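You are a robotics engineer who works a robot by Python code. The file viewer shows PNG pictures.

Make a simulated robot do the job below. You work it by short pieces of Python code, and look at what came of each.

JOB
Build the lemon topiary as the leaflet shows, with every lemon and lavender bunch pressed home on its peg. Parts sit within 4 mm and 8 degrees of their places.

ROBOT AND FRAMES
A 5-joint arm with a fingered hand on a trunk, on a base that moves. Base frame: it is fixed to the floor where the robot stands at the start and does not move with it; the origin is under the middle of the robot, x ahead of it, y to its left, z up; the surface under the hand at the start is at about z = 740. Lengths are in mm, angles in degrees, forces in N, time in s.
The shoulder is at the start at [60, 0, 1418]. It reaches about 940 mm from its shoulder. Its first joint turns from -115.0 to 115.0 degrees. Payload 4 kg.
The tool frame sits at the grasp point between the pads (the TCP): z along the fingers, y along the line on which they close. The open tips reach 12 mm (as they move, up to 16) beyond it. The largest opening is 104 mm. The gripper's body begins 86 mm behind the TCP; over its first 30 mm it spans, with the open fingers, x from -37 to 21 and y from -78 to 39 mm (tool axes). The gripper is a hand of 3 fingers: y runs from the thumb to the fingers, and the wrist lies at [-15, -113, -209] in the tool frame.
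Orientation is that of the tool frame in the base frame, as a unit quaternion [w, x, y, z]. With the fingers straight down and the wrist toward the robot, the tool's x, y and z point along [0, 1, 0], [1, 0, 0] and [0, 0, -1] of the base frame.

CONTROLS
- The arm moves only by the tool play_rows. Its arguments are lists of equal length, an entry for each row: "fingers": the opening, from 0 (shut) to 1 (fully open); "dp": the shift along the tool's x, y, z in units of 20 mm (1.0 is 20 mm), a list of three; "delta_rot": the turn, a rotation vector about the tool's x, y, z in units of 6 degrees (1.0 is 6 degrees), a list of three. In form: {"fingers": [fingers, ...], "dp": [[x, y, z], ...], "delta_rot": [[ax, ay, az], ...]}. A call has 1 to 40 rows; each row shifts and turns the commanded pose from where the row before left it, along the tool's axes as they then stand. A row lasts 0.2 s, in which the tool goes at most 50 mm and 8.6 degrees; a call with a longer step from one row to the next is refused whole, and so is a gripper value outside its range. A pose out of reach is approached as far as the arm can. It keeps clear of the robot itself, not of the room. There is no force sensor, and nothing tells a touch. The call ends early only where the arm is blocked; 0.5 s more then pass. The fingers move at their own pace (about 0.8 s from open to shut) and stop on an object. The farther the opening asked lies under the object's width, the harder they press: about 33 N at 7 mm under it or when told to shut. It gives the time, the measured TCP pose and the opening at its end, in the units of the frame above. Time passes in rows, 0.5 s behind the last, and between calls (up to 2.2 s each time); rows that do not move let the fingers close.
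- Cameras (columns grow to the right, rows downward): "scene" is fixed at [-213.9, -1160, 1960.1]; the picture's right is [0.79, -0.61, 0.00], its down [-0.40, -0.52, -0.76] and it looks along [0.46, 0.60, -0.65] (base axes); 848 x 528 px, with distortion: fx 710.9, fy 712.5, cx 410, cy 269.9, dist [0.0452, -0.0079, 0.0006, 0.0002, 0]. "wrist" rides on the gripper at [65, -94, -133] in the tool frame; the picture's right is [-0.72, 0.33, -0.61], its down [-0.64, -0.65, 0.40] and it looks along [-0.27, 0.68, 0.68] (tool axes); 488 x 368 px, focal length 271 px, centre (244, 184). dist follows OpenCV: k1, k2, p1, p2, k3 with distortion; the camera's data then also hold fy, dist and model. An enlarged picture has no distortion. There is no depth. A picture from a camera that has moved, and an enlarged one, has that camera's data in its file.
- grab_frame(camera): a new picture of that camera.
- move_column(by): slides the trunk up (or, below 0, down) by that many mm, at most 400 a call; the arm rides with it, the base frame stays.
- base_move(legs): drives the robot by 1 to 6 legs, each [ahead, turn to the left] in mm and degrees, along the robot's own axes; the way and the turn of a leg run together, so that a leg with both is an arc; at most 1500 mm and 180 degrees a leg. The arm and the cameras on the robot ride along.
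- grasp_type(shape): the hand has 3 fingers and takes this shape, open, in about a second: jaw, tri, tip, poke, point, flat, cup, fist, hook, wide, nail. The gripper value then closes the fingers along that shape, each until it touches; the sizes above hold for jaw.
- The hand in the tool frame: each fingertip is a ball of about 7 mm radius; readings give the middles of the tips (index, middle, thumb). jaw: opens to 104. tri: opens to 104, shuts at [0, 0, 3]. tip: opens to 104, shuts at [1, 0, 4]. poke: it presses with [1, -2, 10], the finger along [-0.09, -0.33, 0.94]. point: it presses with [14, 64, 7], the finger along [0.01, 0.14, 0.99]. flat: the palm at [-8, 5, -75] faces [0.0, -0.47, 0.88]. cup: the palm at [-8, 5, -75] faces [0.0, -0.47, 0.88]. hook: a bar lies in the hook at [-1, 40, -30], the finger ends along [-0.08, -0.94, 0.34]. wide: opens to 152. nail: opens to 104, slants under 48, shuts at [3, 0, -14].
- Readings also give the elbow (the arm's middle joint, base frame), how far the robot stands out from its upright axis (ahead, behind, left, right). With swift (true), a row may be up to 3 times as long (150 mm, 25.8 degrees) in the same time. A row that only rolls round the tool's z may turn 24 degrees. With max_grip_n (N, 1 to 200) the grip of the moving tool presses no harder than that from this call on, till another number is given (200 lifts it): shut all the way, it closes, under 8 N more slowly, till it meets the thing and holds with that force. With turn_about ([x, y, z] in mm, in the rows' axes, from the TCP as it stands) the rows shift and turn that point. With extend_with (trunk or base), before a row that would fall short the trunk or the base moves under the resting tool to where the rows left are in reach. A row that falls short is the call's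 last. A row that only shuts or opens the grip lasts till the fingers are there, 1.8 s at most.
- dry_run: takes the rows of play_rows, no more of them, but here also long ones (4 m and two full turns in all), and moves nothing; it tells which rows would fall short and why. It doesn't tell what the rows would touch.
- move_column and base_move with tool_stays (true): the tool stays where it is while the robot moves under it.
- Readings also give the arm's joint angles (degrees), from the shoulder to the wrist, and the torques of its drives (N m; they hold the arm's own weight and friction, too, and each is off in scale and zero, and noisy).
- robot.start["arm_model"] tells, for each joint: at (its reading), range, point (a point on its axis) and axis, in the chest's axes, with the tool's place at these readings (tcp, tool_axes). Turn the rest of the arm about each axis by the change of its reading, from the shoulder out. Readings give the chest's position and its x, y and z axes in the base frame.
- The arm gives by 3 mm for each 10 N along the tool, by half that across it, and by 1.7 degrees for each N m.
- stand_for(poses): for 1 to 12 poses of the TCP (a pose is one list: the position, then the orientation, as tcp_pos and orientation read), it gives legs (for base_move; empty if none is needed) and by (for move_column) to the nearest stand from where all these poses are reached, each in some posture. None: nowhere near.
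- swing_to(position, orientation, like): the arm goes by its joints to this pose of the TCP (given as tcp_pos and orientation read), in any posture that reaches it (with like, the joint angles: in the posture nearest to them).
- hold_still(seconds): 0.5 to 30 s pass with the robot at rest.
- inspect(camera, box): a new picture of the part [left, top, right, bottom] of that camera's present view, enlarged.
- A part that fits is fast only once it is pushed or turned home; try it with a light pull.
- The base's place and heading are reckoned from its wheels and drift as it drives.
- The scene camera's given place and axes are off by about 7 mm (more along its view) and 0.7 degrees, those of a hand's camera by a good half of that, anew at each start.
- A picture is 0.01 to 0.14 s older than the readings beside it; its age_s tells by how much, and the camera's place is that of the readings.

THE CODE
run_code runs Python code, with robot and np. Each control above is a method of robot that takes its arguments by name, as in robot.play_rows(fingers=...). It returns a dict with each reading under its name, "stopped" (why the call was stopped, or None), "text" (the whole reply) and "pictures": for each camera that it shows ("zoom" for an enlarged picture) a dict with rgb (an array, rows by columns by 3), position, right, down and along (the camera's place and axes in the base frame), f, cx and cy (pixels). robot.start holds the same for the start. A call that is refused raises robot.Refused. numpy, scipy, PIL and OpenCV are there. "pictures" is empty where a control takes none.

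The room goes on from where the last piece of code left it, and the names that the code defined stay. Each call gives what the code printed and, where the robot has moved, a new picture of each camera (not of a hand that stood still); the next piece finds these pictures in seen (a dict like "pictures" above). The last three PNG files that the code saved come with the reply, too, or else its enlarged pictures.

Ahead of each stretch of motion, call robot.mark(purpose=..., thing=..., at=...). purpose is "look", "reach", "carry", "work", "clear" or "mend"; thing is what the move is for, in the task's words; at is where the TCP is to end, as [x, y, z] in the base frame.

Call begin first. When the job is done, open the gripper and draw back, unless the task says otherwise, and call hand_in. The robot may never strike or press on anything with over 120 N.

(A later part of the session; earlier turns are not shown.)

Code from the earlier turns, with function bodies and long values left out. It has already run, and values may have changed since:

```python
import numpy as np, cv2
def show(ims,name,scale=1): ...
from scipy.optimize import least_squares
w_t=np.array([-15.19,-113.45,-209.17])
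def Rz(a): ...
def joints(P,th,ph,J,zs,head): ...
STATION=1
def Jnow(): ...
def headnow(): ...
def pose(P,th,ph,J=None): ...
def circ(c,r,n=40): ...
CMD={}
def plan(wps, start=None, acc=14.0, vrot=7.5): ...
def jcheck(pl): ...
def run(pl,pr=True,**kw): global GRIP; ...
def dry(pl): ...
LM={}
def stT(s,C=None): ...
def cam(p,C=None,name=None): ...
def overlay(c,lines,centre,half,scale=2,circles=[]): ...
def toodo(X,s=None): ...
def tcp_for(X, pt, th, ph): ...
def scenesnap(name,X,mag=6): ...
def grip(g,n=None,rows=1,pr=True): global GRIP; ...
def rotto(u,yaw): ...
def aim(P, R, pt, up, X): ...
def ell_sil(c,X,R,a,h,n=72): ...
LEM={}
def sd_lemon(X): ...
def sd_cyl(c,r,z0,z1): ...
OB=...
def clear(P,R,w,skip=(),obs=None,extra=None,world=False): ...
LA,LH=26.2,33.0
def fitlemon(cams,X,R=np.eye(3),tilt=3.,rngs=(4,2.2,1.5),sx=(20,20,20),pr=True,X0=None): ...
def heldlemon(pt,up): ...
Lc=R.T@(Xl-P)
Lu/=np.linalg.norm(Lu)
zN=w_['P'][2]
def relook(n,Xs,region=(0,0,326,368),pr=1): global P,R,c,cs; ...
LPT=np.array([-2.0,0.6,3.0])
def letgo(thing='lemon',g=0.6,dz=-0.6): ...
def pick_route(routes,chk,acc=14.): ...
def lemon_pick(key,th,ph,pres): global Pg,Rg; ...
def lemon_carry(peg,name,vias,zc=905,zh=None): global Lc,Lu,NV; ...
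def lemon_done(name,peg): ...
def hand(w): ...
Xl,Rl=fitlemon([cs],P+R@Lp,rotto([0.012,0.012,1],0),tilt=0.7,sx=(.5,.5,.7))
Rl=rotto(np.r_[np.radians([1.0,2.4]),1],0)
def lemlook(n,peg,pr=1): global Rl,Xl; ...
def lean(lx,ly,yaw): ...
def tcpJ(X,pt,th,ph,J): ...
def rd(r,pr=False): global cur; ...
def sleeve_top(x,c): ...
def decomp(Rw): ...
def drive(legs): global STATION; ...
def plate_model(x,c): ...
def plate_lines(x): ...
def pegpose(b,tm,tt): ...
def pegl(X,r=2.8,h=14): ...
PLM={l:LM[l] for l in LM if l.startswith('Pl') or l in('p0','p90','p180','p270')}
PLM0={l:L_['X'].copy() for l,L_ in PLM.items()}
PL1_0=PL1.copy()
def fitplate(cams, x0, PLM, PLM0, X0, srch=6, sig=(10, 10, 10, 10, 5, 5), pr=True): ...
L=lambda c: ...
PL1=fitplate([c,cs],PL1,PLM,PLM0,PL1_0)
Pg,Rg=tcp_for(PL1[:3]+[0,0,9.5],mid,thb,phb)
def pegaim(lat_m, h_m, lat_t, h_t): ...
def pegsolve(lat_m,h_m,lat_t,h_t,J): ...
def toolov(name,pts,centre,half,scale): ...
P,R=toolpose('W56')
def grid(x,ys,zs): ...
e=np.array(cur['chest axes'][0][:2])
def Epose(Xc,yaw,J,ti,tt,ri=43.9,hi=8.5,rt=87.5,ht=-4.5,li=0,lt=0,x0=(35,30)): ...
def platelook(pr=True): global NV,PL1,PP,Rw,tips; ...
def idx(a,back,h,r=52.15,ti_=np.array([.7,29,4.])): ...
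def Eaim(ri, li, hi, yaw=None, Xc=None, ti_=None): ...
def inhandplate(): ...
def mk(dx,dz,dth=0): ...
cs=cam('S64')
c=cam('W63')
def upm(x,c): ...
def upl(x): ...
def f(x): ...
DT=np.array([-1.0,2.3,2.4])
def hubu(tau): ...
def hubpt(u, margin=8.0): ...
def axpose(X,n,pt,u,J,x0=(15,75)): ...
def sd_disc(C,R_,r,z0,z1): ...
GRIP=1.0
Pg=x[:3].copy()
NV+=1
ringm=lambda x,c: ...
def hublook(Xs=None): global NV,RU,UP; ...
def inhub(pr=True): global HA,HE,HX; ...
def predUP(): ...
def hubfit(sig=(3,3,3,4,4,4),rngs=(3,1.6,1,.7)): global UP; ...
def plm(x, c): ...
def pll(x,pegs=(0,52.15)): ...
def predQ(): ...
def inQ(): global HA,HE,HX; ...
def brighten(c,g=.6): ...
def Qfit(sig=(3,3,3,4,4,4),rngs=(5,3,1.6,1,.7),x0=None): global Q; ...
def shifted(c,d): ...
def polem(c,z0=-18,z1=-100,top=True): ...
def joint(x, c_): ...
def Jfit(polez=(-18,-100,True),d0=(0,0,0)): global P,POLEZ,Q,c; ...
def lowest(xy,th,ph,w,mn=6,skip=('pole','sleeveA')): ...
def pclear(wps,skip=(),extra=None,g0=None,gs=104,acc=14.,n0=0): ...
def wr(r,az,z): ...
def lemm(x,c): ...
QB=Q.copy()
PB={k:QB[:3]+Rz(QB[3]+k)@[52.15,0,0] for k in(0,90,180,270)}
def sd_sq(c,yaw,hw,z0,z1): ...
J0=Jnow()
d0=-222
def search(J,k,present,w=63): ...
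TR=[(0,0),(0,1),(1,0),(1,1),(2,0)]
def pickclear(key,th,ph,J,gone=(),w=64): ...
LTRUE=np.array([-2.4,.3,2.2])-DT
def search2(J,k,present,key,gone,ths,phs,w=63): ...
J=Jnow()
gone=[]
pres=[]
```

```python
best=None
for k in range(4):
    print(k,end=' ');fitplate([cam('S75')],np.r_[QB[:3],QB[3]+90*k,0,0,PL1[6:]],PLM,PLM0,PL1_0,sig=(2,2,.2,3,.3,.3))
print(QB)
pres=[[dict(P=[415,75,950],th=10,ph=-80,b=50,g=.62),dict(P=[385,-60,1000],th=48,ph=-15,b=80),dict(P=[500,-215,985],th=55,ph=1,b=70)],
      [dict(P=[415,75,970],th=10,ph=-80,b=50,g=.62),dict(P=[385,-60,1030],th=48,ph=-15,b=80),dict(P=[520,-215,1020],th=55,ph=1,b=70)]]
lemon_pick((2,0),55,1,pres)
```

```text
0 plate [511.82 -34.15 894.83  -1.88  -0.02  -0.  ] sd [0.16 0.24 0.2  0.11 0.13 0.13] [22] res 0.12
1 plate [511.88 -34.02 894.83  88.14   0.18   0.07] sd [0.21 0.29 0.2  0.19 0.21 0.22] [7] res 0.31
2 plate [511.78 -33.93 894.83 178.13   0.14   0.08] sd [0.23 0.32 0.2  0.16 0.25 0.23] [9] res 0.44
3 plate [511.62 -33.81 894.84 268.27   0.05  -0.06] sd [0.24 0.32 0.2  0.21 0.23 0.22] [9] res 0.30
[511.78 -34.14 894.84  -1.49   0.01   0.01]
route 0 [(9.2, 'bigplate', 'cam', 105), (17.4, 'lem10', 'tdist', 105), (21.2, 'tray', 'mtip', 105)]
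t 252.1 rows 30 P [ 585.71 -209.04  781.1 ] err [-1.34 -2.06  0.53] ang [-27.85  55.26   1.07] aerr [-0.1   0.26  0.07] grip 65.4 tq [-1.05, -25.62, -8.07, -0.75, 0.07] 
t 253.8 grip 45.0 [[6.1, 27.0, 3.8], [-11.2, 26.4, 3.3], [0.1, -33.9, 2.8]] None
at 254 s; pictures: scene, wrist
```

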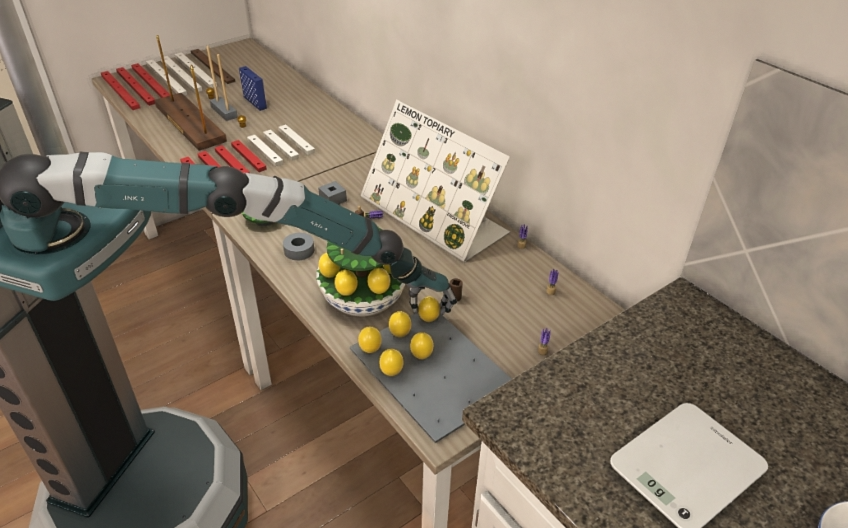

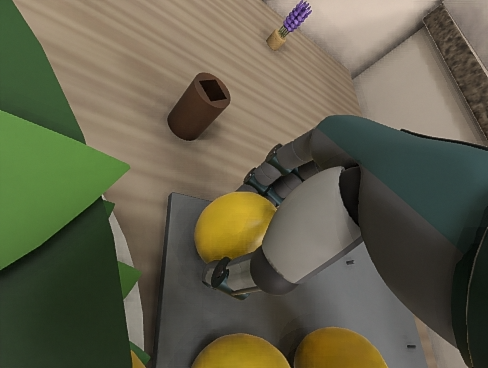

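```python
QB=fitplate([cam('S75')],np.r_[QB[:3],-1.9,0,0,PL1[6:]],PLM,PLM0,PL1_0,sig=(2,2,.2,3,.3,.3))
def setPB():
    Rr=lean(QB[4],QB[5],QB[3])
    for k in(0,90,180,270):
        v=QB[:3]+Rr@Rz(k)@[52.15,0,0]
        if k in PB: PB[k][:]=v
        else: PB[k]=v
setPB()
def arm_spheres(Pq,Rq_):
    W=Pq+Rq_@w_t;J=Jnow();S=np.r_[J,cur['chest position'][2]];v=W-S;D=np.linalg.norm(v);a,b=341.4,356.6
    t=(a*a-b*b+D*D)/(2*D);h=np.sqrt(max(a*a-t*t,0));u=v/D;n=np.array([0,0,1.])-u*u[2];n/=np.linalg.norm(n);El=S+u*t+n*h
    return np.array([np.r_[W+(El-W)*s,50] for s in np.linspace(0,1,9)]+[np.r_[S+(El-S)*s,62] for s in np.linspace(0,1,7)])
_clear0=clear
def clear(P,R,w,skip=(),obs=None,extra=None,world=False):
    out=_clear0(P,R,w,skip,obs,extra,world)
    if obs is not None or world: return out
    A=arm_spheres(np.asarray(P,float),R)[1:];Rs,ts=stT(STATION);p=A[:,:3]@Rs.T+ts;o={n:(d,n,pn) for d,n,pn in out}
    for n,f in OB.items():
        if n in skip: continue
        d=round(float((f(p)-A[:,3]).min()),1)
        if d<o[n][0]: o[n]=(d,n,'arm')
    return sorted(o.values())
_lemlook0=lemlook
def lemlook(n,peg,pr=1):
    global Xl,Rl,QB
    relook(n,peg+[0,0,30],region=(0,0,400,368),pr=pr)
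    if ONPLATE:
        QB=fitplate([c,cs],QB,PLM,PLM0,PL1_0,srch=3,sig=(1,1,.3,2,.4,.4));setPB()
    Xl,Rl=fitlemon([c,cs],P+R@Lc,rotto(R@Lu,0),tilt=2.,sx=(1.5,1.5,1.5))
    B=Xl-32*Rl[:,2];print('centre-peg',Xl-peg,'in tool',R.T@(Xl-P))
    L=lambda c:[ell_sil(c,Xl,Rl,LA+.3,LH+.3)[0],(circ(peg+[0,0,14],2.8),(0,255,255)),(circ(peg,2.8),(0,255,255)),circ(B,3)]
    show([overlay(c,L(c),Xl-[0,0,10],220,1),overlay(cs,L(cs),Xl-[0,0,10],132,1.66)],'z1.png')
ONPLATE=True
for k in PB: OB['pegB%d'%k]=sd_cyl(PB[k][:2],2.8,894,909)
lemon_carry(PB[90],'B90',[[dict(P=[470,-140,975],b=60),dict(P=[405,-40,985],b=60),dict(P=[450,45,985],b=40)],[dict(P=[470,-150,985],b=60),dict(P=[385,-30,990],b=60),dict(P=[450,65,990],b=40)]],zc=940,zh=980)
```

```text
plate [511.81 -34.15 894.83  -1.89  -0.02  -0.  ] sd [0.16 0.24 0.2  0.1  0.13 0.13] [22] res 0.13
route 0 [(14.6, 'pegB270', 'cam', 0), (15.5, 'bigplate', 'held', 57), (17.9, 'pole', 'held', 56)]
t 257.8 rows 18 P [515.32  21.29 944.8 ] err [ 0.09  0.07 -1.47] ang [-11.66  55.06   0.62] aerr [ 0.04  0.06 -0.38] grip 43.9 tq [-1.26, -19.72, -7.03, -0.74, 0.12] 
W76 16 marks; view [ 0.76 -0.48  0.58 -0.06 -0.12 -0.07] hand-cmd [ 1.04 -0.02 -0.25]
plate [511.71 -34.28 894.9   -1.59   0.07  -0.29] sd [0.13 0.14 0.15 0.15 0.17 0.18] [5, 16] res 0.29
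lemon [513.8   20.42 943.47] lean [ 0.36 -0.32] bottom [513.6   20.6  911.48] sd [0.06 0.05 0.07 0.39 0.46] [39, 47] res 0.11
centre-peg [ 0.64  2.58 48.31] in tool [-1.08 -0.87  2.57]
at 258 s; pictures: scene, wrist, t.png, z1.png
```

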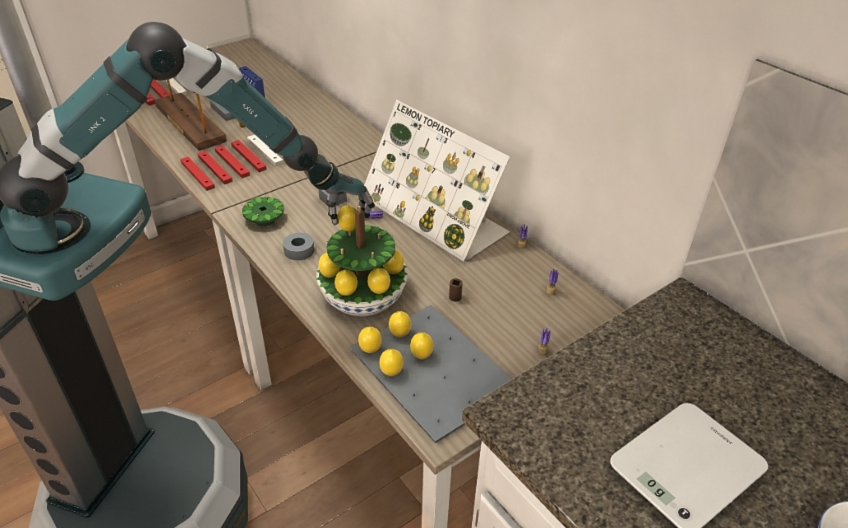

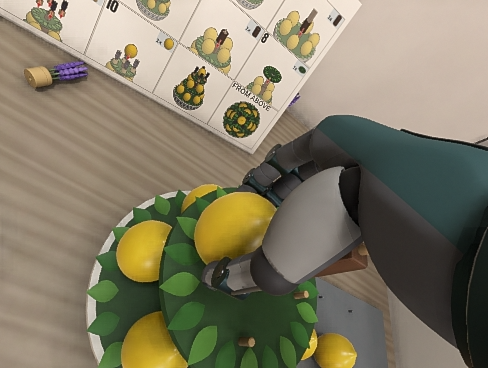

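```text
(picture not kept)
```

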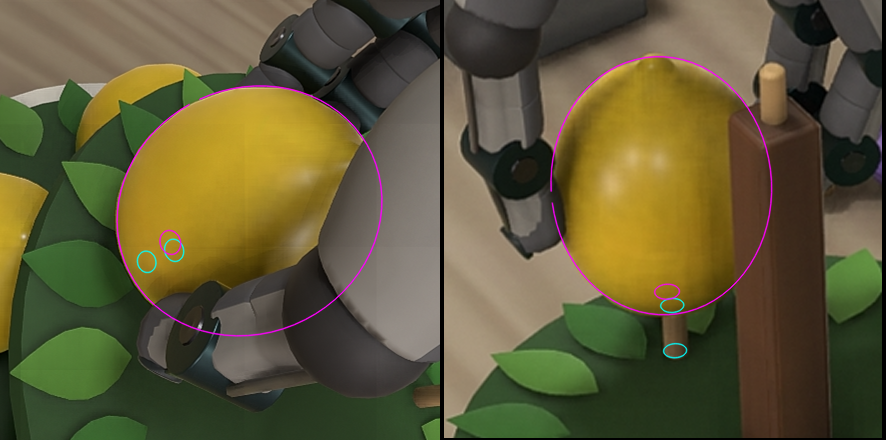

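```python
def lemon_press(peg,depth=5.5,bias=(0.7,0.7),extra=0.15,dxy=(0,0)):
    global Lc,Lu,NV,zN
    tq0=np.array(cur['joint torques'])
    Lc=R.T@(Xl-P);lean_=np.degrees(Rl[:2,2])-bias;u=np.r_[np.radians(lean_)*0.7,1];Lu=R.T@u/np.linalg.norm(u)
    if np.linalg.norm((Xl-peg)[:2])>5 or np.linalg.norm(lean_)>8: raise Exception('look first')
    w_=aim(P,R,Lc,Lu,peg+[dxy[0],dxy[1],31.3]);zN=w_['P'][2];h=CMD['P'][2]-zN;end=(P[2]-CMD['P'][2])+extra
    robot.mark(purpose='work',thing='lemon',at=w_['P'].tolist())
    pl=plan([dict(w_,P=w_['P']+[0,0,h-.5],v=3,b=.3),dict(P=w_['P']+[0,0,9],v=4,b=1),dict(P=w_['P']+[0,0,end-depth],v=6)],acc=8)
    pl+=[pl[-1]]+[pose(w_['P']+[0,0,z],w_['th'],w_['ph'])+(0,w_['th'],w_['ph']) for z in(end-depth/2,end-.9,end)]
    assert dry(pl).startswith('every');run(pl);print('dtq',(np.array(cur['joint torques'])-tq0)[[0,1,3,5]])
    NV+=1;lemlook(NV,peg)
def lemlook(n,peg,pr=1):
    global Xl,Rl,QB
    relook(n,peg+[0,0,30],region=(0,0,400,368),pr=pr)
    if ONPLATE:
        QB=fitplate([c,cs],QB,PLM,PLM0,PL1_0,srch=4,sig=(1.5,1.5,1.5,3,2,2));setPB()
    Xl,Rl=fitlemon([c,cs],P+R@Lc,rotto(R@Lu,0),tilt=2.,sx=(1.5,1.5,1.5))
    Rr=lean(QB[4],QB[5],0) if ONPLATE else np.eye(3)
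    B=Xl-32*Rl[:,2];print('centre-peg',Rr.T@(Xl-peg),'in tool',R.T@(Xl-P))
    L=lambda c:[ell_sil(c,Xl,Rl,LA+.3,LH+.3)[0],(circ(peg+[0,0,14],2.8),(0,255,255)),(circ(peg,2.8),(0,255,255)),circ(B,3)]
    show([overlay(c,L(c),Xl-[0,0,10],220,1),overlay(cs,L(cs),Xl-[0,0,10],132,1.66)],'z1.png')
lemon_press(PB[90],depth=8,dxy=(-.1,-.7),bias=(.5,.3))
```

```text
t 260.2 rows 11 P [513.41  17.34 928.94] err [-1.09 -0.63 -0.21] ang [-12.12  54.93   0.26] aerr [-0.14 -0.07  0.03] grip 42.0 tq [-0.04, -19.86, -6.36, -0.45, 0.01] 
dtq [ 1.22 -0.14  0.67  0.29]
W77 15 marks; view [ 1.   -0.32  0.34 -0.06 -0.09 -0.06] hand-cmd [ 0.54 -1.23  0.36]
plate [511.45 -35.58 894.88  -1.12   0.16  -1.18] sd [0.12 0.12 0.15 0.13 0.17 0.18] [4, 16] res 0.28
lemon [512.76  16.   926.87] lean [ 0.7  -0.48] bottom [512.37  16.27 894.87] sd [0.05 0.05 0.06 0.38 0.38] [39, 43] res 0.08
centre-peg [ 0.2   0.09 30.92] in tool [-0.97 -0.86  2.67]
at 260 s; pictures: scene, wrist, t.png, z1.png
```

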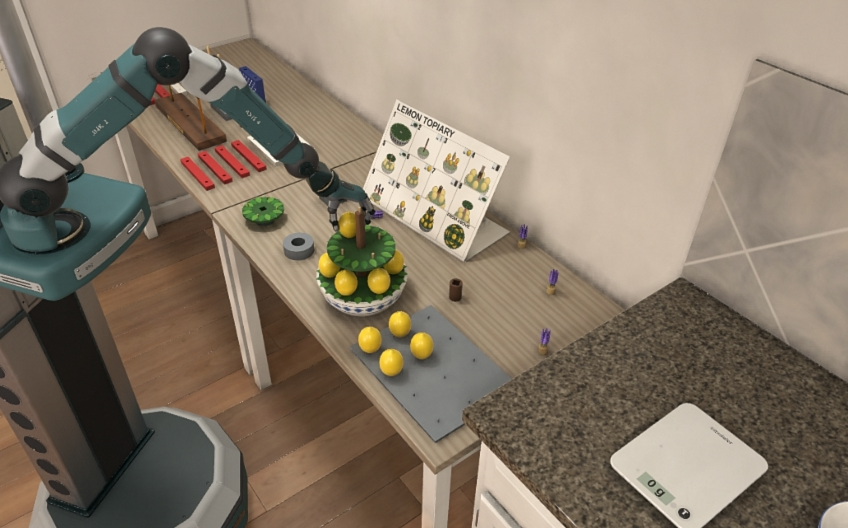

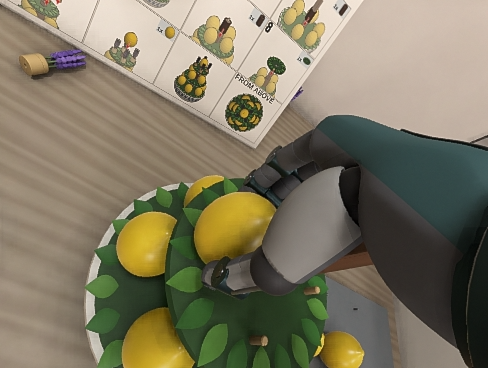

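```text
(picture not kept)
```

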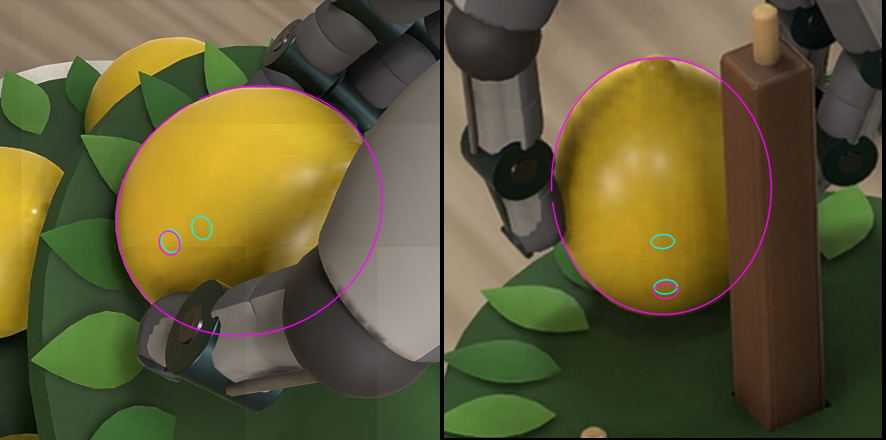

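```python
def pull2(d,look):
    global NV
    d=np.array(d,float);robot.mark(purpose='work',thing=look[0],at=(CMD['P']+d).tolist())
    run([pose(CMD['P']+d*k,CMD['th'],CMD['ph'])+(GRIP,CMD['th'],CMD['ph']) for k in(.5,1)])
    NV+=1;look[1](NV,look[2])
pull2([0,2.6,1.5],('lemon',lemlook,PB[90]))
```

```text
t 261.2 rows 2 P [512.17  19.6  930.29] err [-2.33 -0.97 -0.36] ang [-11.96  55.03  -0.06] aerr [-0.22  0.03 -0.29] grip 41.7 tq [-1.26, -21.44, -7.47, -0.83, 0.11] 
W78 15 marks; view [ 1.03 -0.65  0.27 -0.05 -0.09 -0.06] hand-cmd [-0.12 -1.12 -0.05]
plate [512.08 -33.52 895.22   0.31   0.74  -1.65] sd [0.11 0.12 0.15 0.13 0.17 0.19] [4, 16] res 0.27
lemon [512.39  17.83 927.66] lean [ 1.45 -0.72] bottom [511.58  18.23 895.68] sd [0.06 0.05 0.07 0.39 0.41] [40, 43] res 0.09
centre-peg [ 0.2   0.12 30.95] in tool [-1.68 -0.64  2.96]
at 261 s; pictures: scene, wrist, t.png, z1.png
```

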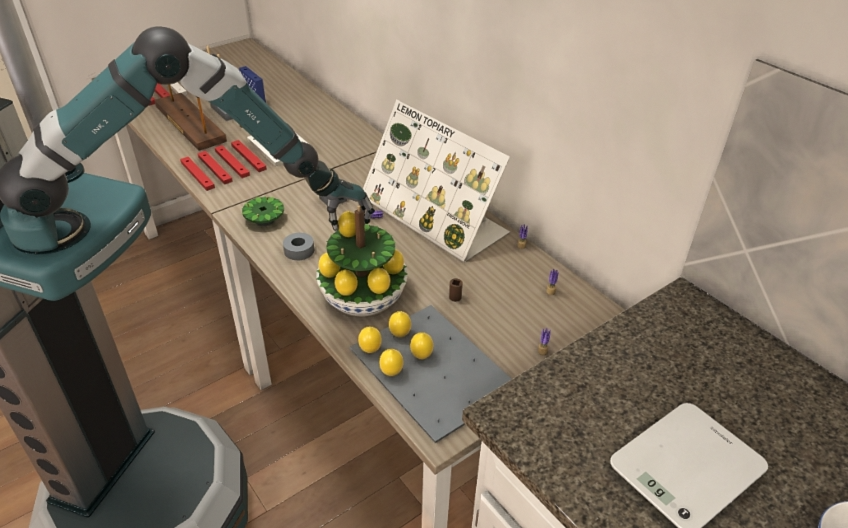

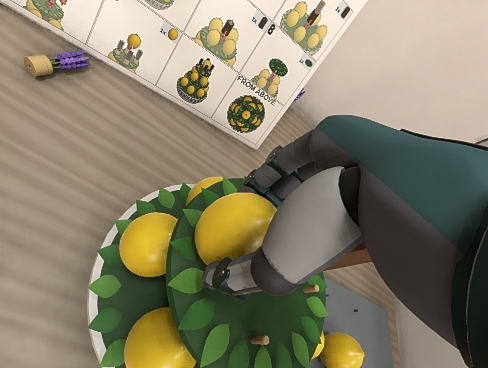

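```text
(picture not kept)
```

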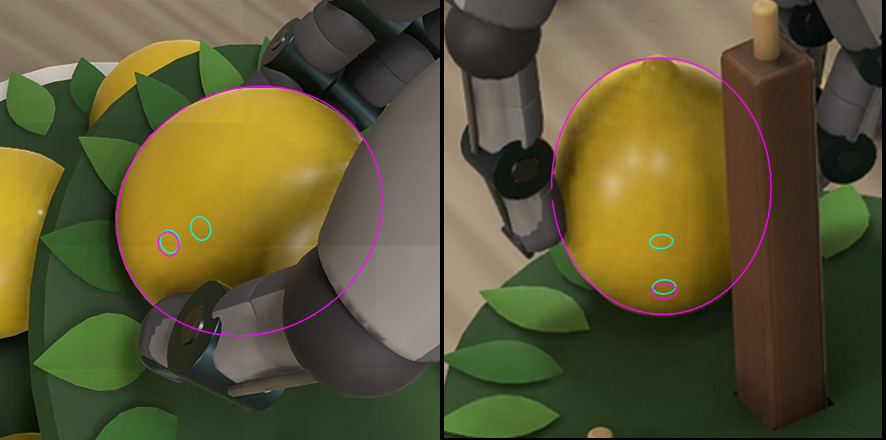

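```python
letgo('lemon',.6,-1.8)
QB[2]=894.85;QB[4:6]=0;setPB();lemon_done('B90',PB[90].copy());LM['onB90']['gone']=True
C0=CMD['P'].copy()
pres=[[dict(P=C0+[0,0,62],b=15,v=25,g=.6),dict(P=[415,0,1000],b=50,g=.62),dict(P=[385,-150,960],th=70,ph=18,b=80)],
      [dict(P=C0+[0,0,70],b=15,v=25,g=.6),dict(P=[400,10,1010],b=50,g=.62),dict(P=[370,-150,980],th=70,ph=18,b=80)]]
_pick_route0=pick_route
def pick_route(routes,chk,acc=14.):
    log=[]
    for wps in routes:
        fine=plan([dict(w_,v=min(w_.get('v',42),8)) for w_ in wps],acc=acc);best={}
        ex=chk.get('extra');ex=None if ex is None else ex-np.r_[DT,0]
        for i,(Pq,Rq_,g,t,f) in enumerate(fine):
            for d,n,pn in clear(Pq+Rq_@DT,Rq_,chk['w'],chk.get('skip',()),extra=ex):
                if n==chk.get('own') and i<12: d+=4
                if d<best.get(n,(1e9,))[0]: best[n]=(d,n,pn,i)
        cl=sorted(best.values())[:3]
        if cl[0][0]<chk.get('min',3): log.append(cl[0]);continue
        pl=plan(wps,acc=acc)
        if not jcheck(pl)[0]: log.append(jcheck(pl));continue
        tx=dry(pl)
        if tx.startswith('every'): print('route',len(log),cl,len(fine));return pl
        log.append(tx[:80])
    raise Exception('no route: %s'%log)
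def lemon_pick(key,th,ph,pres,own=None):
    global Pg,Rg
    Pg,Rg=tcp_for(LEM[key],LPT,th,ph)
    pl=pick_route([pre+[dict(P=Pg+[0,0,90],th=th,ph=ph,b=45,g=0.62),dict(P=Pg,v=22)] for pre in pres],dict(w=64,skip=['lem%d%d'%key],min=2,own=own))
    robot.mark(purpose='reach',thing='lemon',at=Pg.tolist())
    run(pl);grip(0,15,rows=2)
    if not 38<cur['grip_width']<50: raise Exception('odd grip')
    del OB['lem%d%d'%key]
lemon_pick((0,1),72,22,pres,own='onB90')
scenesnap('Sx',PB[90]+[0,0,20]);cb=cam('Sx');QB=fitplate([cb],QB,PLM,PLM0,PL1_0,srch=4,sig=(1.5,1.5,.2,3,2,2));setPB()
X,_=fitlemon([cb],PB[90]+[0,0,31],tilt=1.,sx=(1.5,1.5,.3));print(X-PB[90])
```

```text
route 1 [(5.6, 'tray', 'mtip', 78), (6.0, 'onB90', 'ttip', 0), (11.6, 'table', 'mtip', 78)] 79
t 266.6 rows 20 P [ 415.47 -292.07  780.91] err [-1.07  0.38 -0.3 ] ang [-42.29  71.97  22.11] aerr [ 0.06 -0.03  0.11] grip 66.0 tq [-1.01, -24.28, -7.15, -0.5, 0.07] 
t 268.1 grip 48.7 [[6.7, 28.5, 3.7], [-10.3, 29.5, 4.3], [-0.1, -35.6, 2.6]] None
plate [511.69 -32.71 894.86  -0.04  -0.05   0.11] sd [0.35 0.54 0.2  0.18 0.44 0.41] [10] res 0.13
lemon [511.99  19.76 925.78] lean [0.45 0.62] bottom [511.74  19.42 893.78] sd [0.2  0.34 0.29 0.44 0.44] [53] res 0.07
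[ 0.26  0.32 31.02]
at 268 s; pictures: scene, wrist, 1999_zoom.png
```

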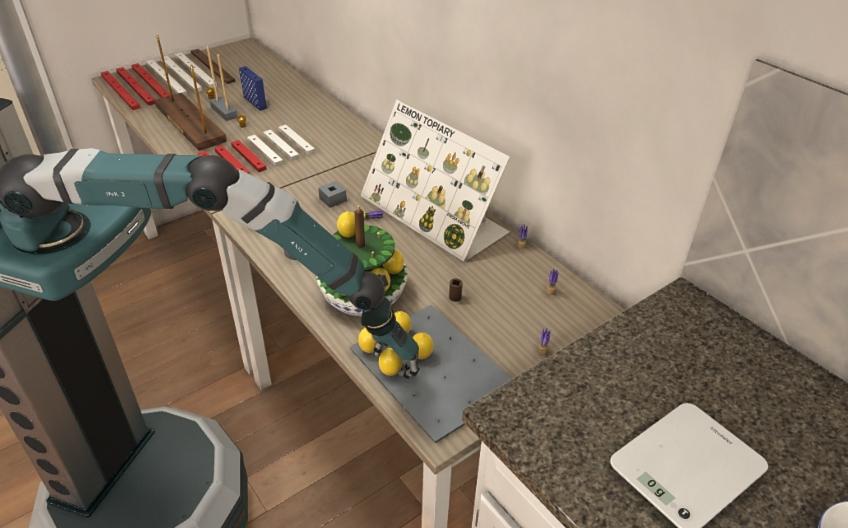

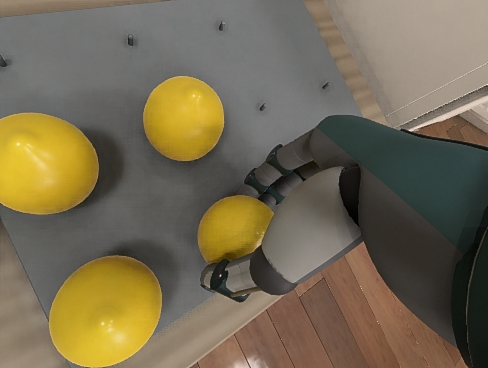

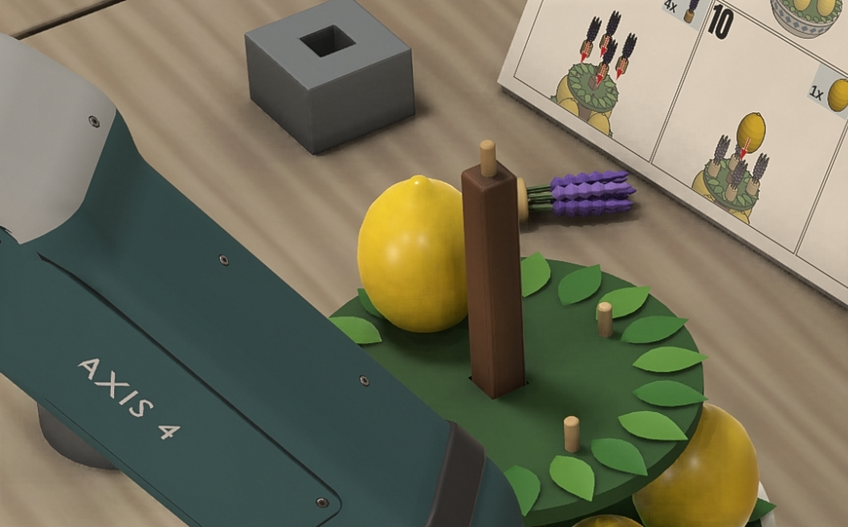

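```python
def lemon_carry(peg,name,vias,zc=905,zh=None,dxy=(0,0)):
    global Lc,Lu,NV
    th,ph=CMD['th'],CMD['ph'];Lc=np.array([-1.5,-.6,2.6]);Lu=Rg.T@np.array([0,0,1.])
    Ph,Rh=tcp_for(peg+[dxy[0],dxy[1],14+5+31.3],Lc,th,ph)
    pl=pick_route([[dict(P=np.r_[Pg[:2],zc],b=60,v=32)]+via+[dict(P=np.r_[Ph[:2],zh or Ph[2]+55],b=30),dict(P=Ph,v=18)] for via in vias],dict(w=46,extra=heldlemon(Lc,Lu),skip=['tray','table','peg%s'%name],min=4))
    robot.mark(purpose='carry',thing='lemon',at=Ph.tolist())
    run(pl);NV+=1;lemlook(NV,peg)
lemon_carry(PB[0],'B0',[[dict(P=[540,-180,990],b=60),dict(P=[595,-80,1010],b=40)],[dict(P=[550,-190,1020],b=60),dict(P=[605,-80,1040],b=40)]],zc=900,zh=1000)
```

```text
route 0 [(9.1, 'pole', 'tdist', 61), (15.2, 'polepeg', 'thenar', 63), (16.7, 'bigplate', 'held', 63)] 64
t 272.0 rows 17 P [563.85 -32.04 946.23] err [-2.95  0.35 -1.36] ang [-16.31  72.2   22.06] aerr [-0.08  0.2   0.06] grip 43.8 tq [-1.05, -24.18, -8.05, -0.5, 0.07] 
W79 6 marks; view [ 1.18 -0.22  1.29 -0.05 -0.16 -0.08] hand-cmd [-0.53 -1.1   0.14]
plate [511.66 -32.77 894.99  -0.14  -0.03   0.09] sd [0.11 0.13 0.19 0.1  0.18 0.19] [4, 16] res 0.12
lemon [562.69 -34.78 945.4 ] lean [-0.53 -0.61] bottom [562.98 -34.44 913.4 ] sd [0.06 0.05 0.09 0.45 0.63] [38, 61] res 0.19
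centre-peg [-1.09 -1.97 50.37] in tool [-2.63 -0.73  2.44]
at 272 s; pictures: scene, wrist, t.png, z1.png
```

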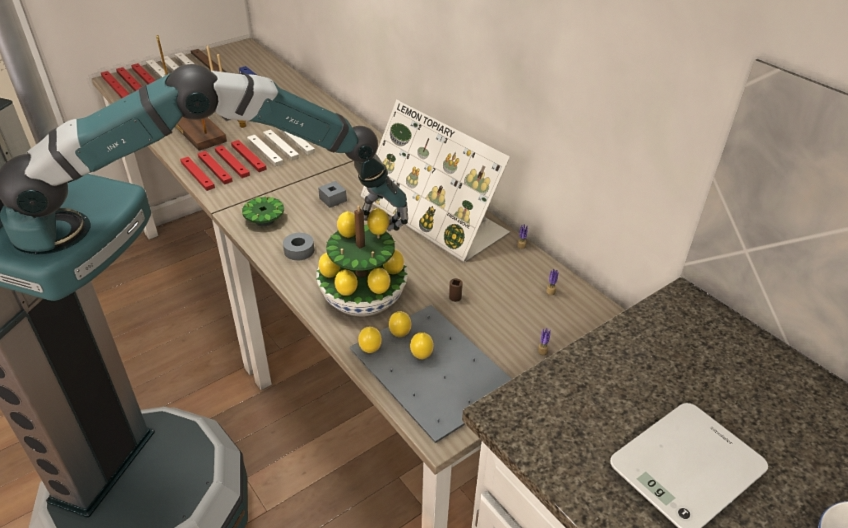

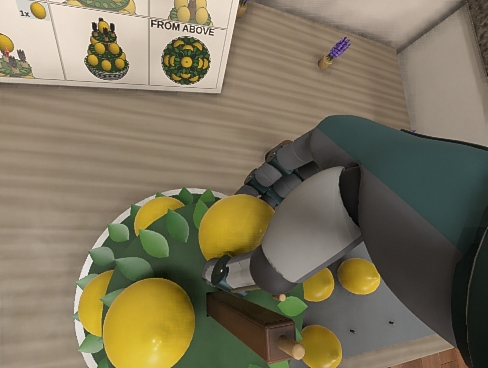

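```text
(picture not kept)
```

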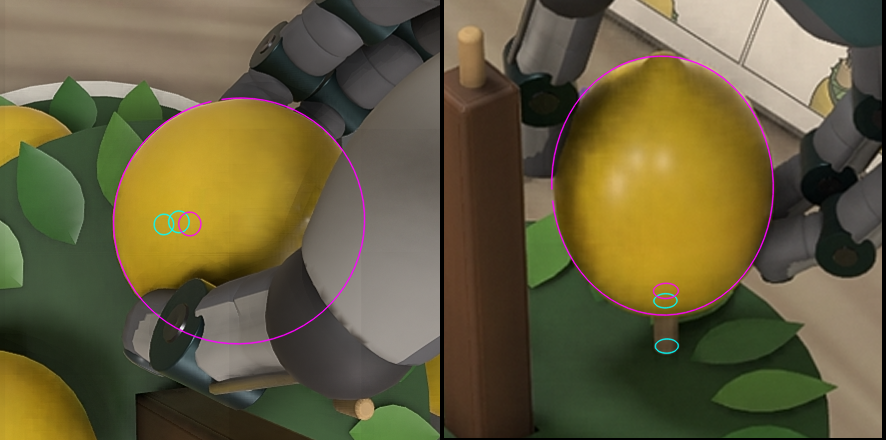

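```python
lemon_press(PB[0],depth=8,dxy=(0,0),bias=(.5,.5),extra=0)
```

```text
t 276.1 rows 16 P [566.76 -31.29 928.05] err [-1.12 -0.97 -0.56] ang [-16.1   72.28  18.74] aerr [-0.17 -0.17 -0.1 ] grip 43.8 tq [-1.02, -24.99, -8.3, -0.46, 0.05] 
dtq [ 0.03 -0.81 -0.25  0.04]
W80 5 marks; view [ 1.   -0.11  0.79 -0.04 -0.12 -0.06] hand-cmd [-0.29 -1.25  0.91]
plate [511.71 -33.54 895.81   0.35  -0.01  -1.18] sd [0.11 0.11 0.2  0.11 0.21 0.2 ] [3, 15] res 0.13
lemon [563.42 -33.82 927.01] lean [-0.2  -0.64] bottom [563.53 -33.46 895.01] sd [0.05 0.05 0.07 0.53 0.56] [38, 58] res 0.11
centre-peg [-0.44  0.05 31.19] in tool [-3.67 -1.01  2.66]
at 276 s; pictures: scene, wrist, t.png, z1.png
```

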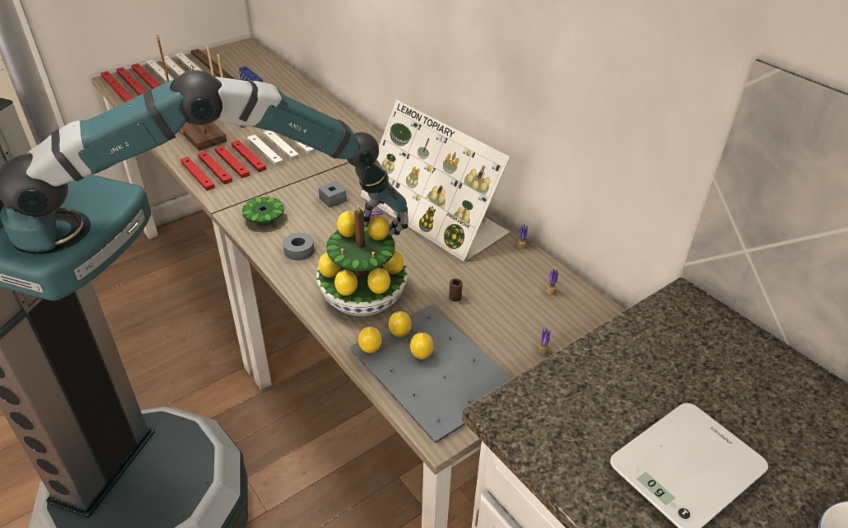

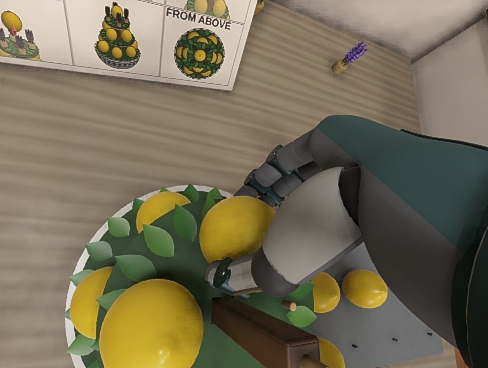

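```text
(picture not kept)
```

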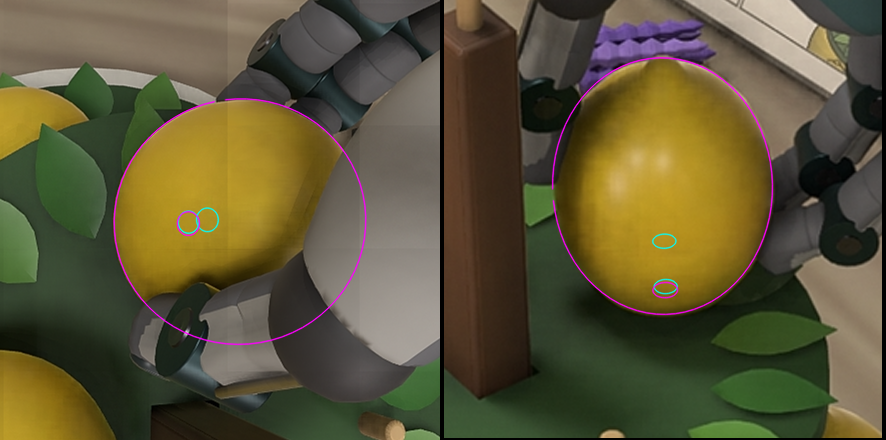

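```python
pull2([0,0,1.2],('lemon',lemlook,PB[0]))
```

```text
t 276.8 rows 2 P [567.17 -30.96 928.34] err [-0.71 -0.64 -1.47] ang [-16.06  72.28  18.77] aerr [-0.13 -0.17 -0.07] grip 42.3 tq [-1.26, -24.51, -8.83, -0.39, 0.08] 
W81 5 marks; view [ 0.83 -0.07  0.81 -0.03 -0.11 -0.07] hand-cmd [-0.1  -0.84  0.02]
plate [512.1  -33.56 895.88   0.81   0.08  -0.89] sd [0.11 0.11 0.19 0.1  0.21 0.2 ] [3, 15] res 0.12
lemon [563.89 -33.21 926.97] lean [ 0.1  -0.46] bottom [563.83 -32.95 894.97] sd [0.05 0.04 0.06 0.48 0.42] [39, 58] res 0.09
centre-peg [-0.4   0.09 31.15] in tool [-3.43 -0.98  3.06]
at 277 s; pictures: scene, wrist, t.png, z1.png
```

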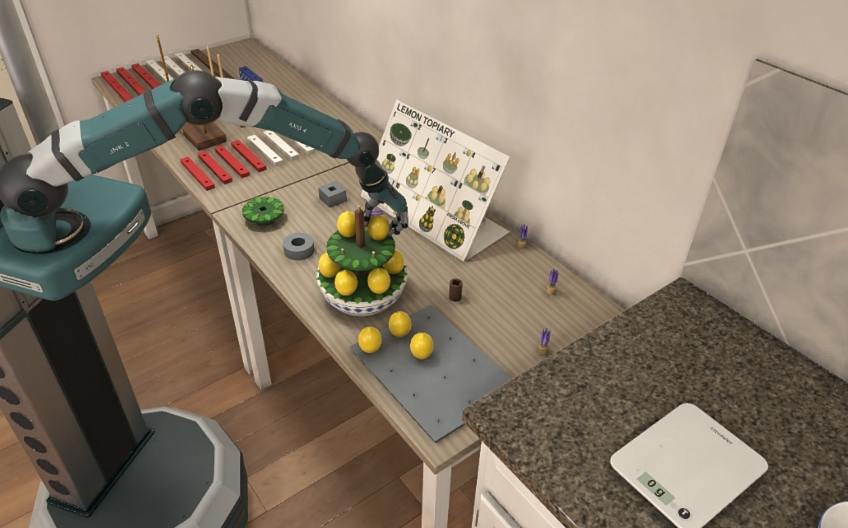

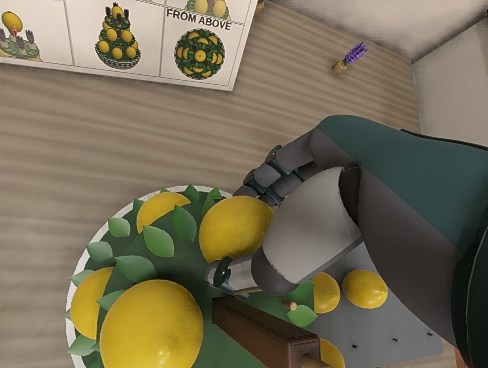

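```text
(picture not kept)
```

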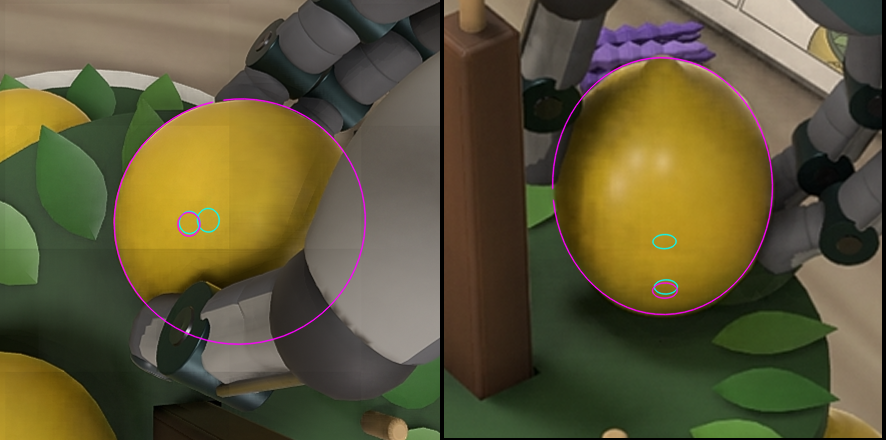

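```python
letgo('lemon',.58,-2.0)
QB[2]=894.85;QB[4:6]=0;setPB();lemon_done('B0',PB[0].copy());LM['onB0']['gone']=True
C0=CMD['P'].copy()
pres=[[dict(P=C0+[0,0,62],b=15,v=22,g=.58),dict(P=[600,-90,1015],b=40,g=.62),dict(P=[560,-230,970],th=50,ph=40,b=80)],
      [dict(P=C0+[2,0,75],b=15,v=22,g=.58),dict(P=[610,-90,1040],b=40,g=.62),dict(P=[570,-240,990],th=52,ph=38,b=80)]]
lemon_pick((1,1),45,45,pres,own='onB0')
def platecheck(ks):
    global QB
    scenesnap('Sx',QB[:3]+[0,0,25]);cb=cam('Sx');QB=fitplate([cb],QB,PLM,PLM0,PL1_0,srch=4,sig=(1.5,1.5,.1,3,2,2));setPB()
    for k in ks:
        X,_=fitlemon([cb],PB[k]+[0,0,31.1],tilt=1.5,sx=(1.5,1.5,.2),pr=False);print(k,X-PB[k],np.degrees(_[:2,2]))
platecheck([90,0])
```

```text
route 0 [(6.9, 'onB90', 'ttip', 0), (7.6, 'onB0', 'ttip', 0), (7.7, 'pole', 'tdist', 0)] 68
t 281.7 rows 18 P [ 500.7  -294.25  782.41] err [ 1.09 -1.8   0.69] ang [-38.77  45.16  44.55] aerr [-0.21  0.16 -0.45] grip 63.5 tq [-0.8, -23.88, -6.63, -0.89, 0.03] 
t 283.2 grip 44.5 [[5.8, 27.0, 4.1], [-11.5, 27.7, 3.9], [-0.8, -33.0, 2.9]] None
plate [512.01 -32.89 894.85   1.05  -0.01   0.06] sd [0.22 0.28 0.1  0.21 0.33 0.25] [10] res 0.16
90 [ 0.05  0.03 31.09] [0.19 0.6 ]
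0 [-0.02  0.14 31.07] [0.33 0.76]
at 283 s; pictures: scene, wrist, 2064_zoom.png
```

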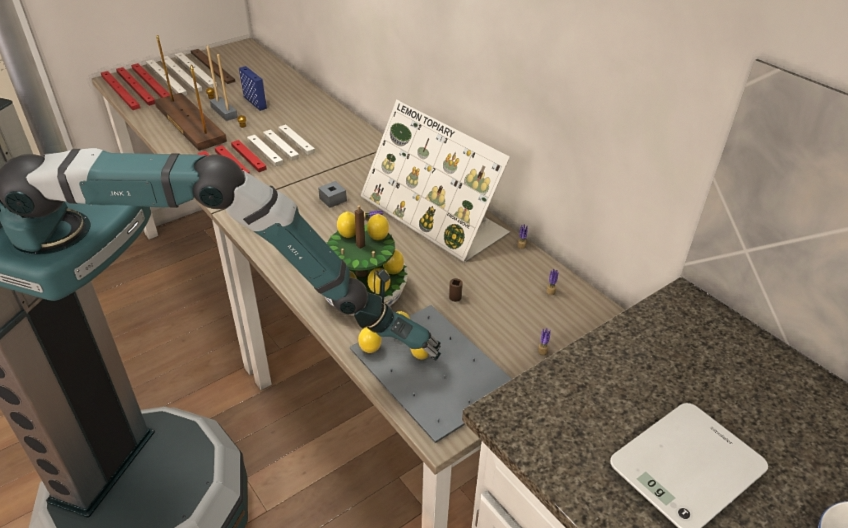

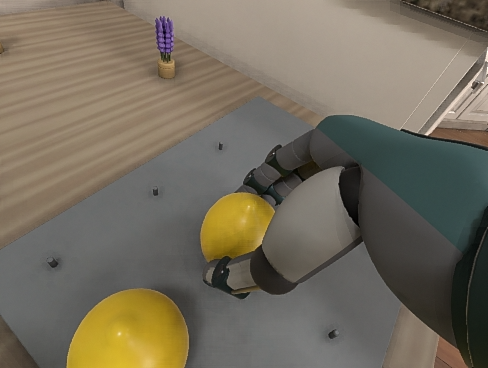

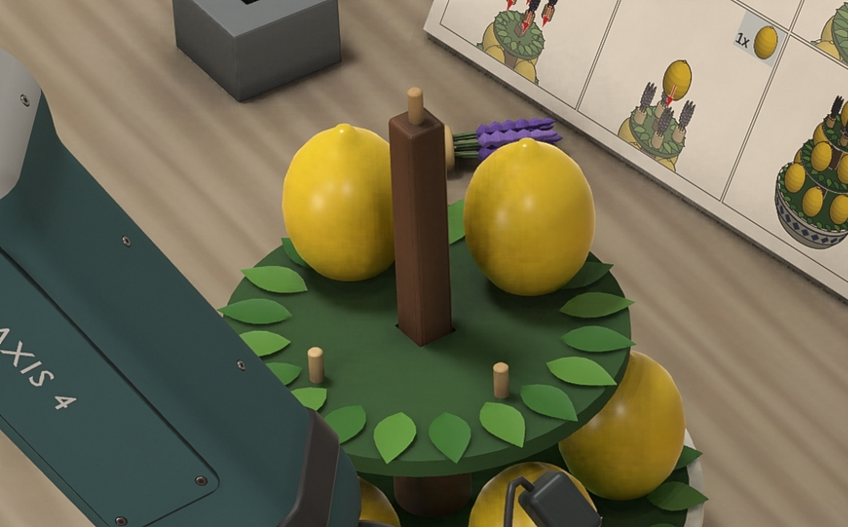

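```python
lemon_carry(PB[180],'B180',[[dict(P=[455,-150,975],b=60)],[dict(P=[430,-140,985],b=60)]],zc=890,zh=975,dxy=(0.5,1))
```

```text
route 0 [(15.0, 'pole', 'itip', 50), (16.7, 'bigplate', 'held', 50), (21.7, 'onB90', 'held', 50)] 51
t 286.3 rows 13 P [462.36 -32.62 948.81] err [1.11 0.45 0.67] ang [-20.14  45.31  44.94] aerr [-0.02  0.31 -0.06] grip 43.3 tq [-1.07, -17.59, -5.56, -0.9, 0.09] 
W82 9 marks; view [ 0.4   0.22  0.14 -0.04 -0.02 -0.04] hand-cmd [1.67 0.03 2.02]
plate [510.94 -33.75 896.28   1.84   0.45  -0.77] sd [0.16 0.22 0.4  0.18 0.3  0.47] [4, 8] res 0.43
lemon [460.28 -34.36 944.68] lean [-0.07  0.45] bottom [460.32 -34.61 912.68] sd [0.05 0.04 0.1  0.47 0.62] [37, 35] res 0.09
centre-peg [ 1.09  1.72 48.01] in tool [-4.84 -0.3   3.56]
at 286 s; pictures: scene, wrist, t.png, z1.png
```

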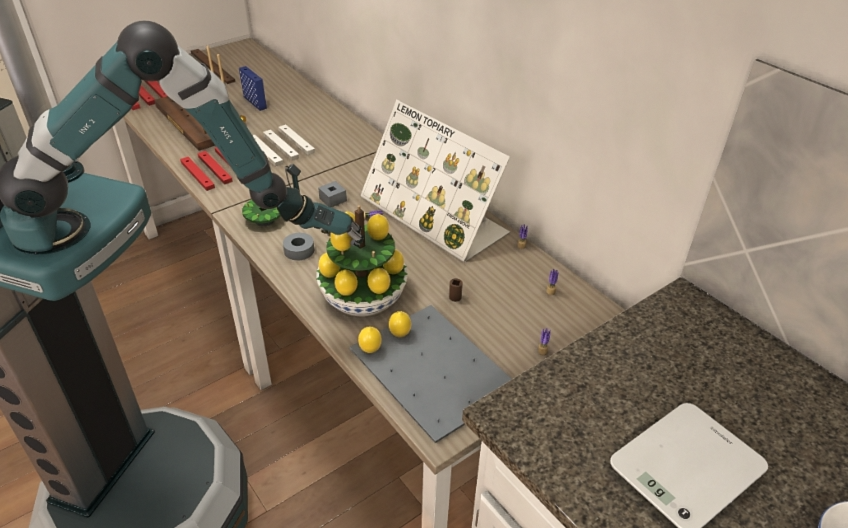

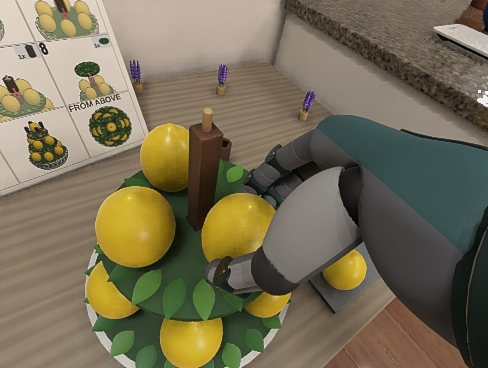

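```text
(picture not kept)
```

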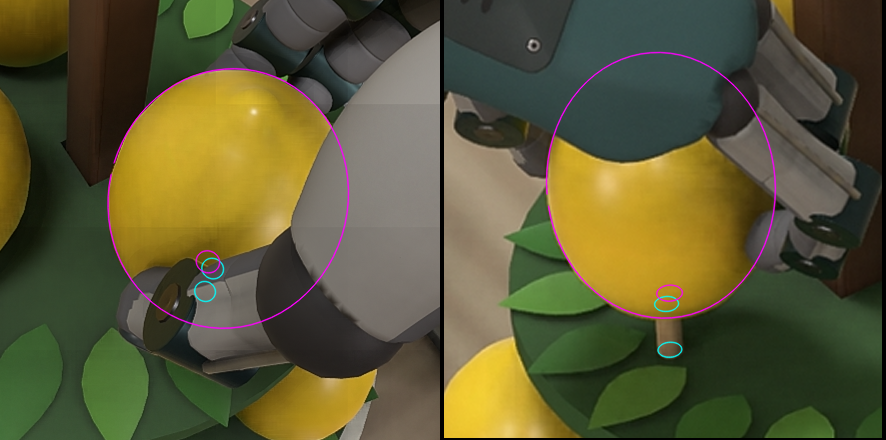

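```python
def tie(z=894.85):
    global P,Xl,QB
    r_=QB[:3]-cs['position'];d_=r_*(z-QB[2])/r_[2];P=P+d_;Xl=Xl+d_;QB[:3]+=d_;return d_
print(tie());QB=fitplate([cs],np.r_[512.01,-32.89,894.85,1.05,0,0,QB[6:]],PLM,PLM0,PL1_0,srch=4,sig=(.5,.5,.1,.5,.1,.1));setPB();print(Xl-PB[180],toodo(P)-CMD['P'])
lemon_press(PB[180],depth=8,dxy=(0,-.3),bias=(.2,.4),extra=0)
```

```text
[ 0.94  1.5  -1.43]
plate [512.04 -32.99 894.85   1.12  -0.01  -0.  ] sd [0.24 0.22 0.1  0.22 0.1  0.1 ] [9] res 0.18
[ 1.33  1.16 48.42] [2.61 1.54 0.6 ]
t 288.6 rows 10 P [459.11 -36.04 931.57] err [-0.84 -1.5  -0.04] ang [-20.53  45.37  44.66] aerr [-0.23  0.18 -0.3 ] grip 42.6 tq [-0.96, -19.48, -5.67, -0.98, 0.1] 
dtq [ 0.11 -1.89 -0.11 -0.08]
W83 9 marks; view [ 0.39  1.07 -0.07 -0.   -0.01 -0.04] hand-cmd [ 0.12 -1.1  -0.29]
plate [508.9  -34.99 896.43   3.04   0.29  -1.03] sd [0.23 0.2  0.45 0.18 0.45 0.48] [3, 6] res 0.62
lemon [457.46 -36.44 926.08] lean [-1.14  0.01] bottom [458.09 -36.45 894.09] sd [0.06 0.05 0.1  0.4  0.7 ] [38, 35] res 0.09
centre-peg [ 0.49  1.84 29.41] in tool [-4.57 -0.65  3.45]
at 289 s; pictures: scene, wrist, t.png, z1.png
```

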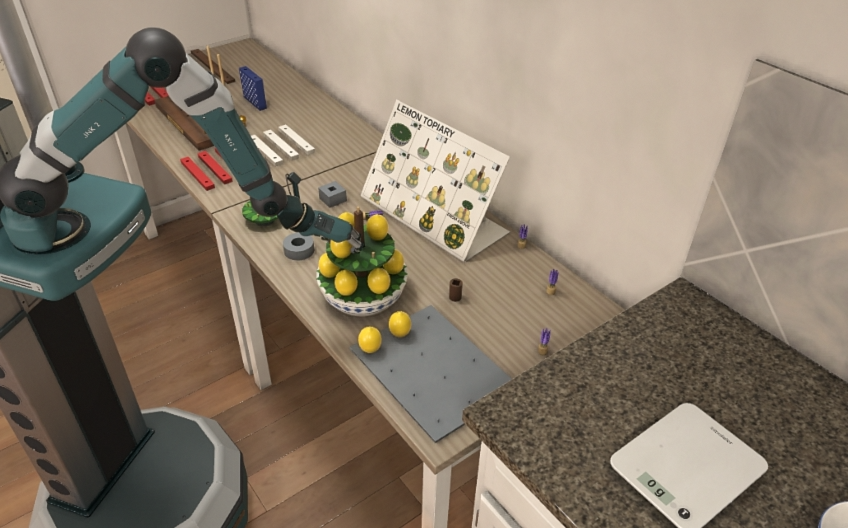

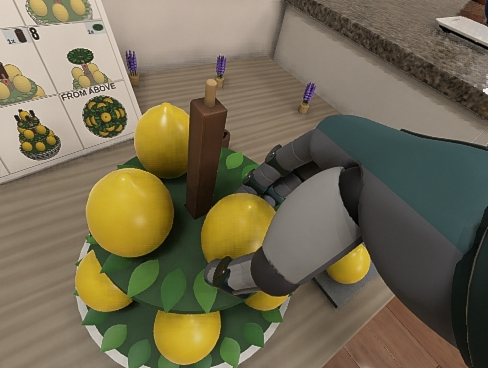

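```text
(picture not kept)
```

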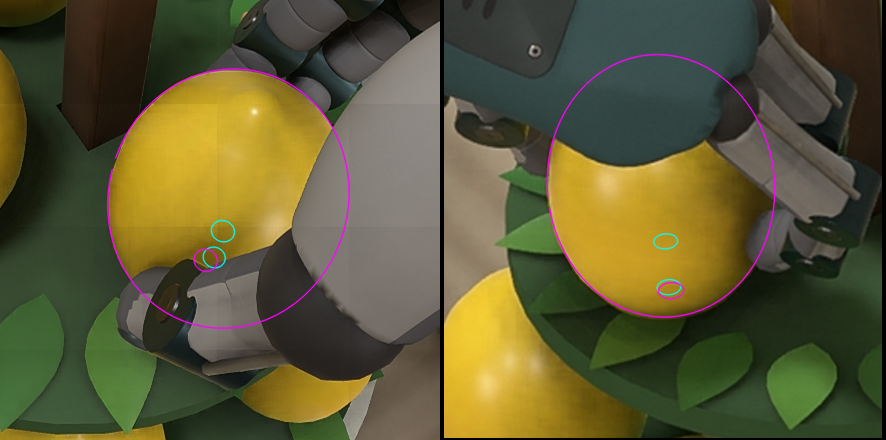

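```python
def bylemons(ks,held=None):
    global QB
    O={k:fitlemon([c,cs],PB[k]+[0,0,31.1],tilt=1.5,sx=(3,3,2),pr=False)[0] for k in ks}
    if held is not None: O[held]=Xl.copy()
    f=lambda x:np.concatenate([(x[:3]+lean(x[4],x[5],x[3])@Rz(k)@[52.15,0,31.1]-X)/.15 for k,X in O.items()]+[x[4:6]/2])
    s=least_squares(f,QB[:6]);QB[:6]=s.x;setPB();print('plate by lemons',s.x,'res',(s.fun[:-2]*.15).round(2),{k:v.round(2) for k,v in O.items()})
bylemons([0,90],180)
_lk=lambda n,peg:(globals().__setitem__('ONPLATE',False),lemlook(n,peg),bylemons([0,90],180))
pull2([2.2,5.0,1.6],('lemon',_lk,PB[180]))
```

```text
plate by lemons [509.61 -34.31 895.22   2.29  -0.25  -0.39] res [-0.09  0.02  0.    0.17  0.13 -0.   -0.09 -0.16  0.  ] {0: array([561.67, -32.46, 926.56]), 90: array([507.22,  17.45, 926.67]), 180: array([457.46, -36.44, 926.08])}
t 289.2 rows 2 P [462.01 -33.07 932.37] err [-0.14 -3.53 -0.84] ang [-20.05  45.43  44.68] aerr [-0.29  0.25 -0.28] grip 43.0 tq [-2.17, -19.87, -5.87, -1.0, 0.05] 
W84 9 marks; view [ 0.23  0.53  0.27  0.04 -0.03 -0.18] hand-cmd [ 0.04 -2.59 -0.33]
lemon [459.71 -33.12 927.67] lean [-0.19  0.9 ] bottom [459.82 -33.62 895.68] sd [0.06 0.05 0.1  0.5  0.6 ] [37, 35] res 0.09
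centre-peg [ 2.2   3.27 32.69] in tool [-4.64 -0.43  3.36]
plate by lemons [511.07 -32.07 895.4    1.85   1.27   0.81] res [-0.16  0.03  0.    0.22  0.16 -0.   -0.06 -0.19 -0.  ] {0: array([564.02, -29.99, 925.3 ]), 90: array([509.85,  20.32, 925.8 ]), 180: array([459.71, -33.12, 927.67])}
at 289 s; pictures: scene, wrist, t.png, z1.png
```

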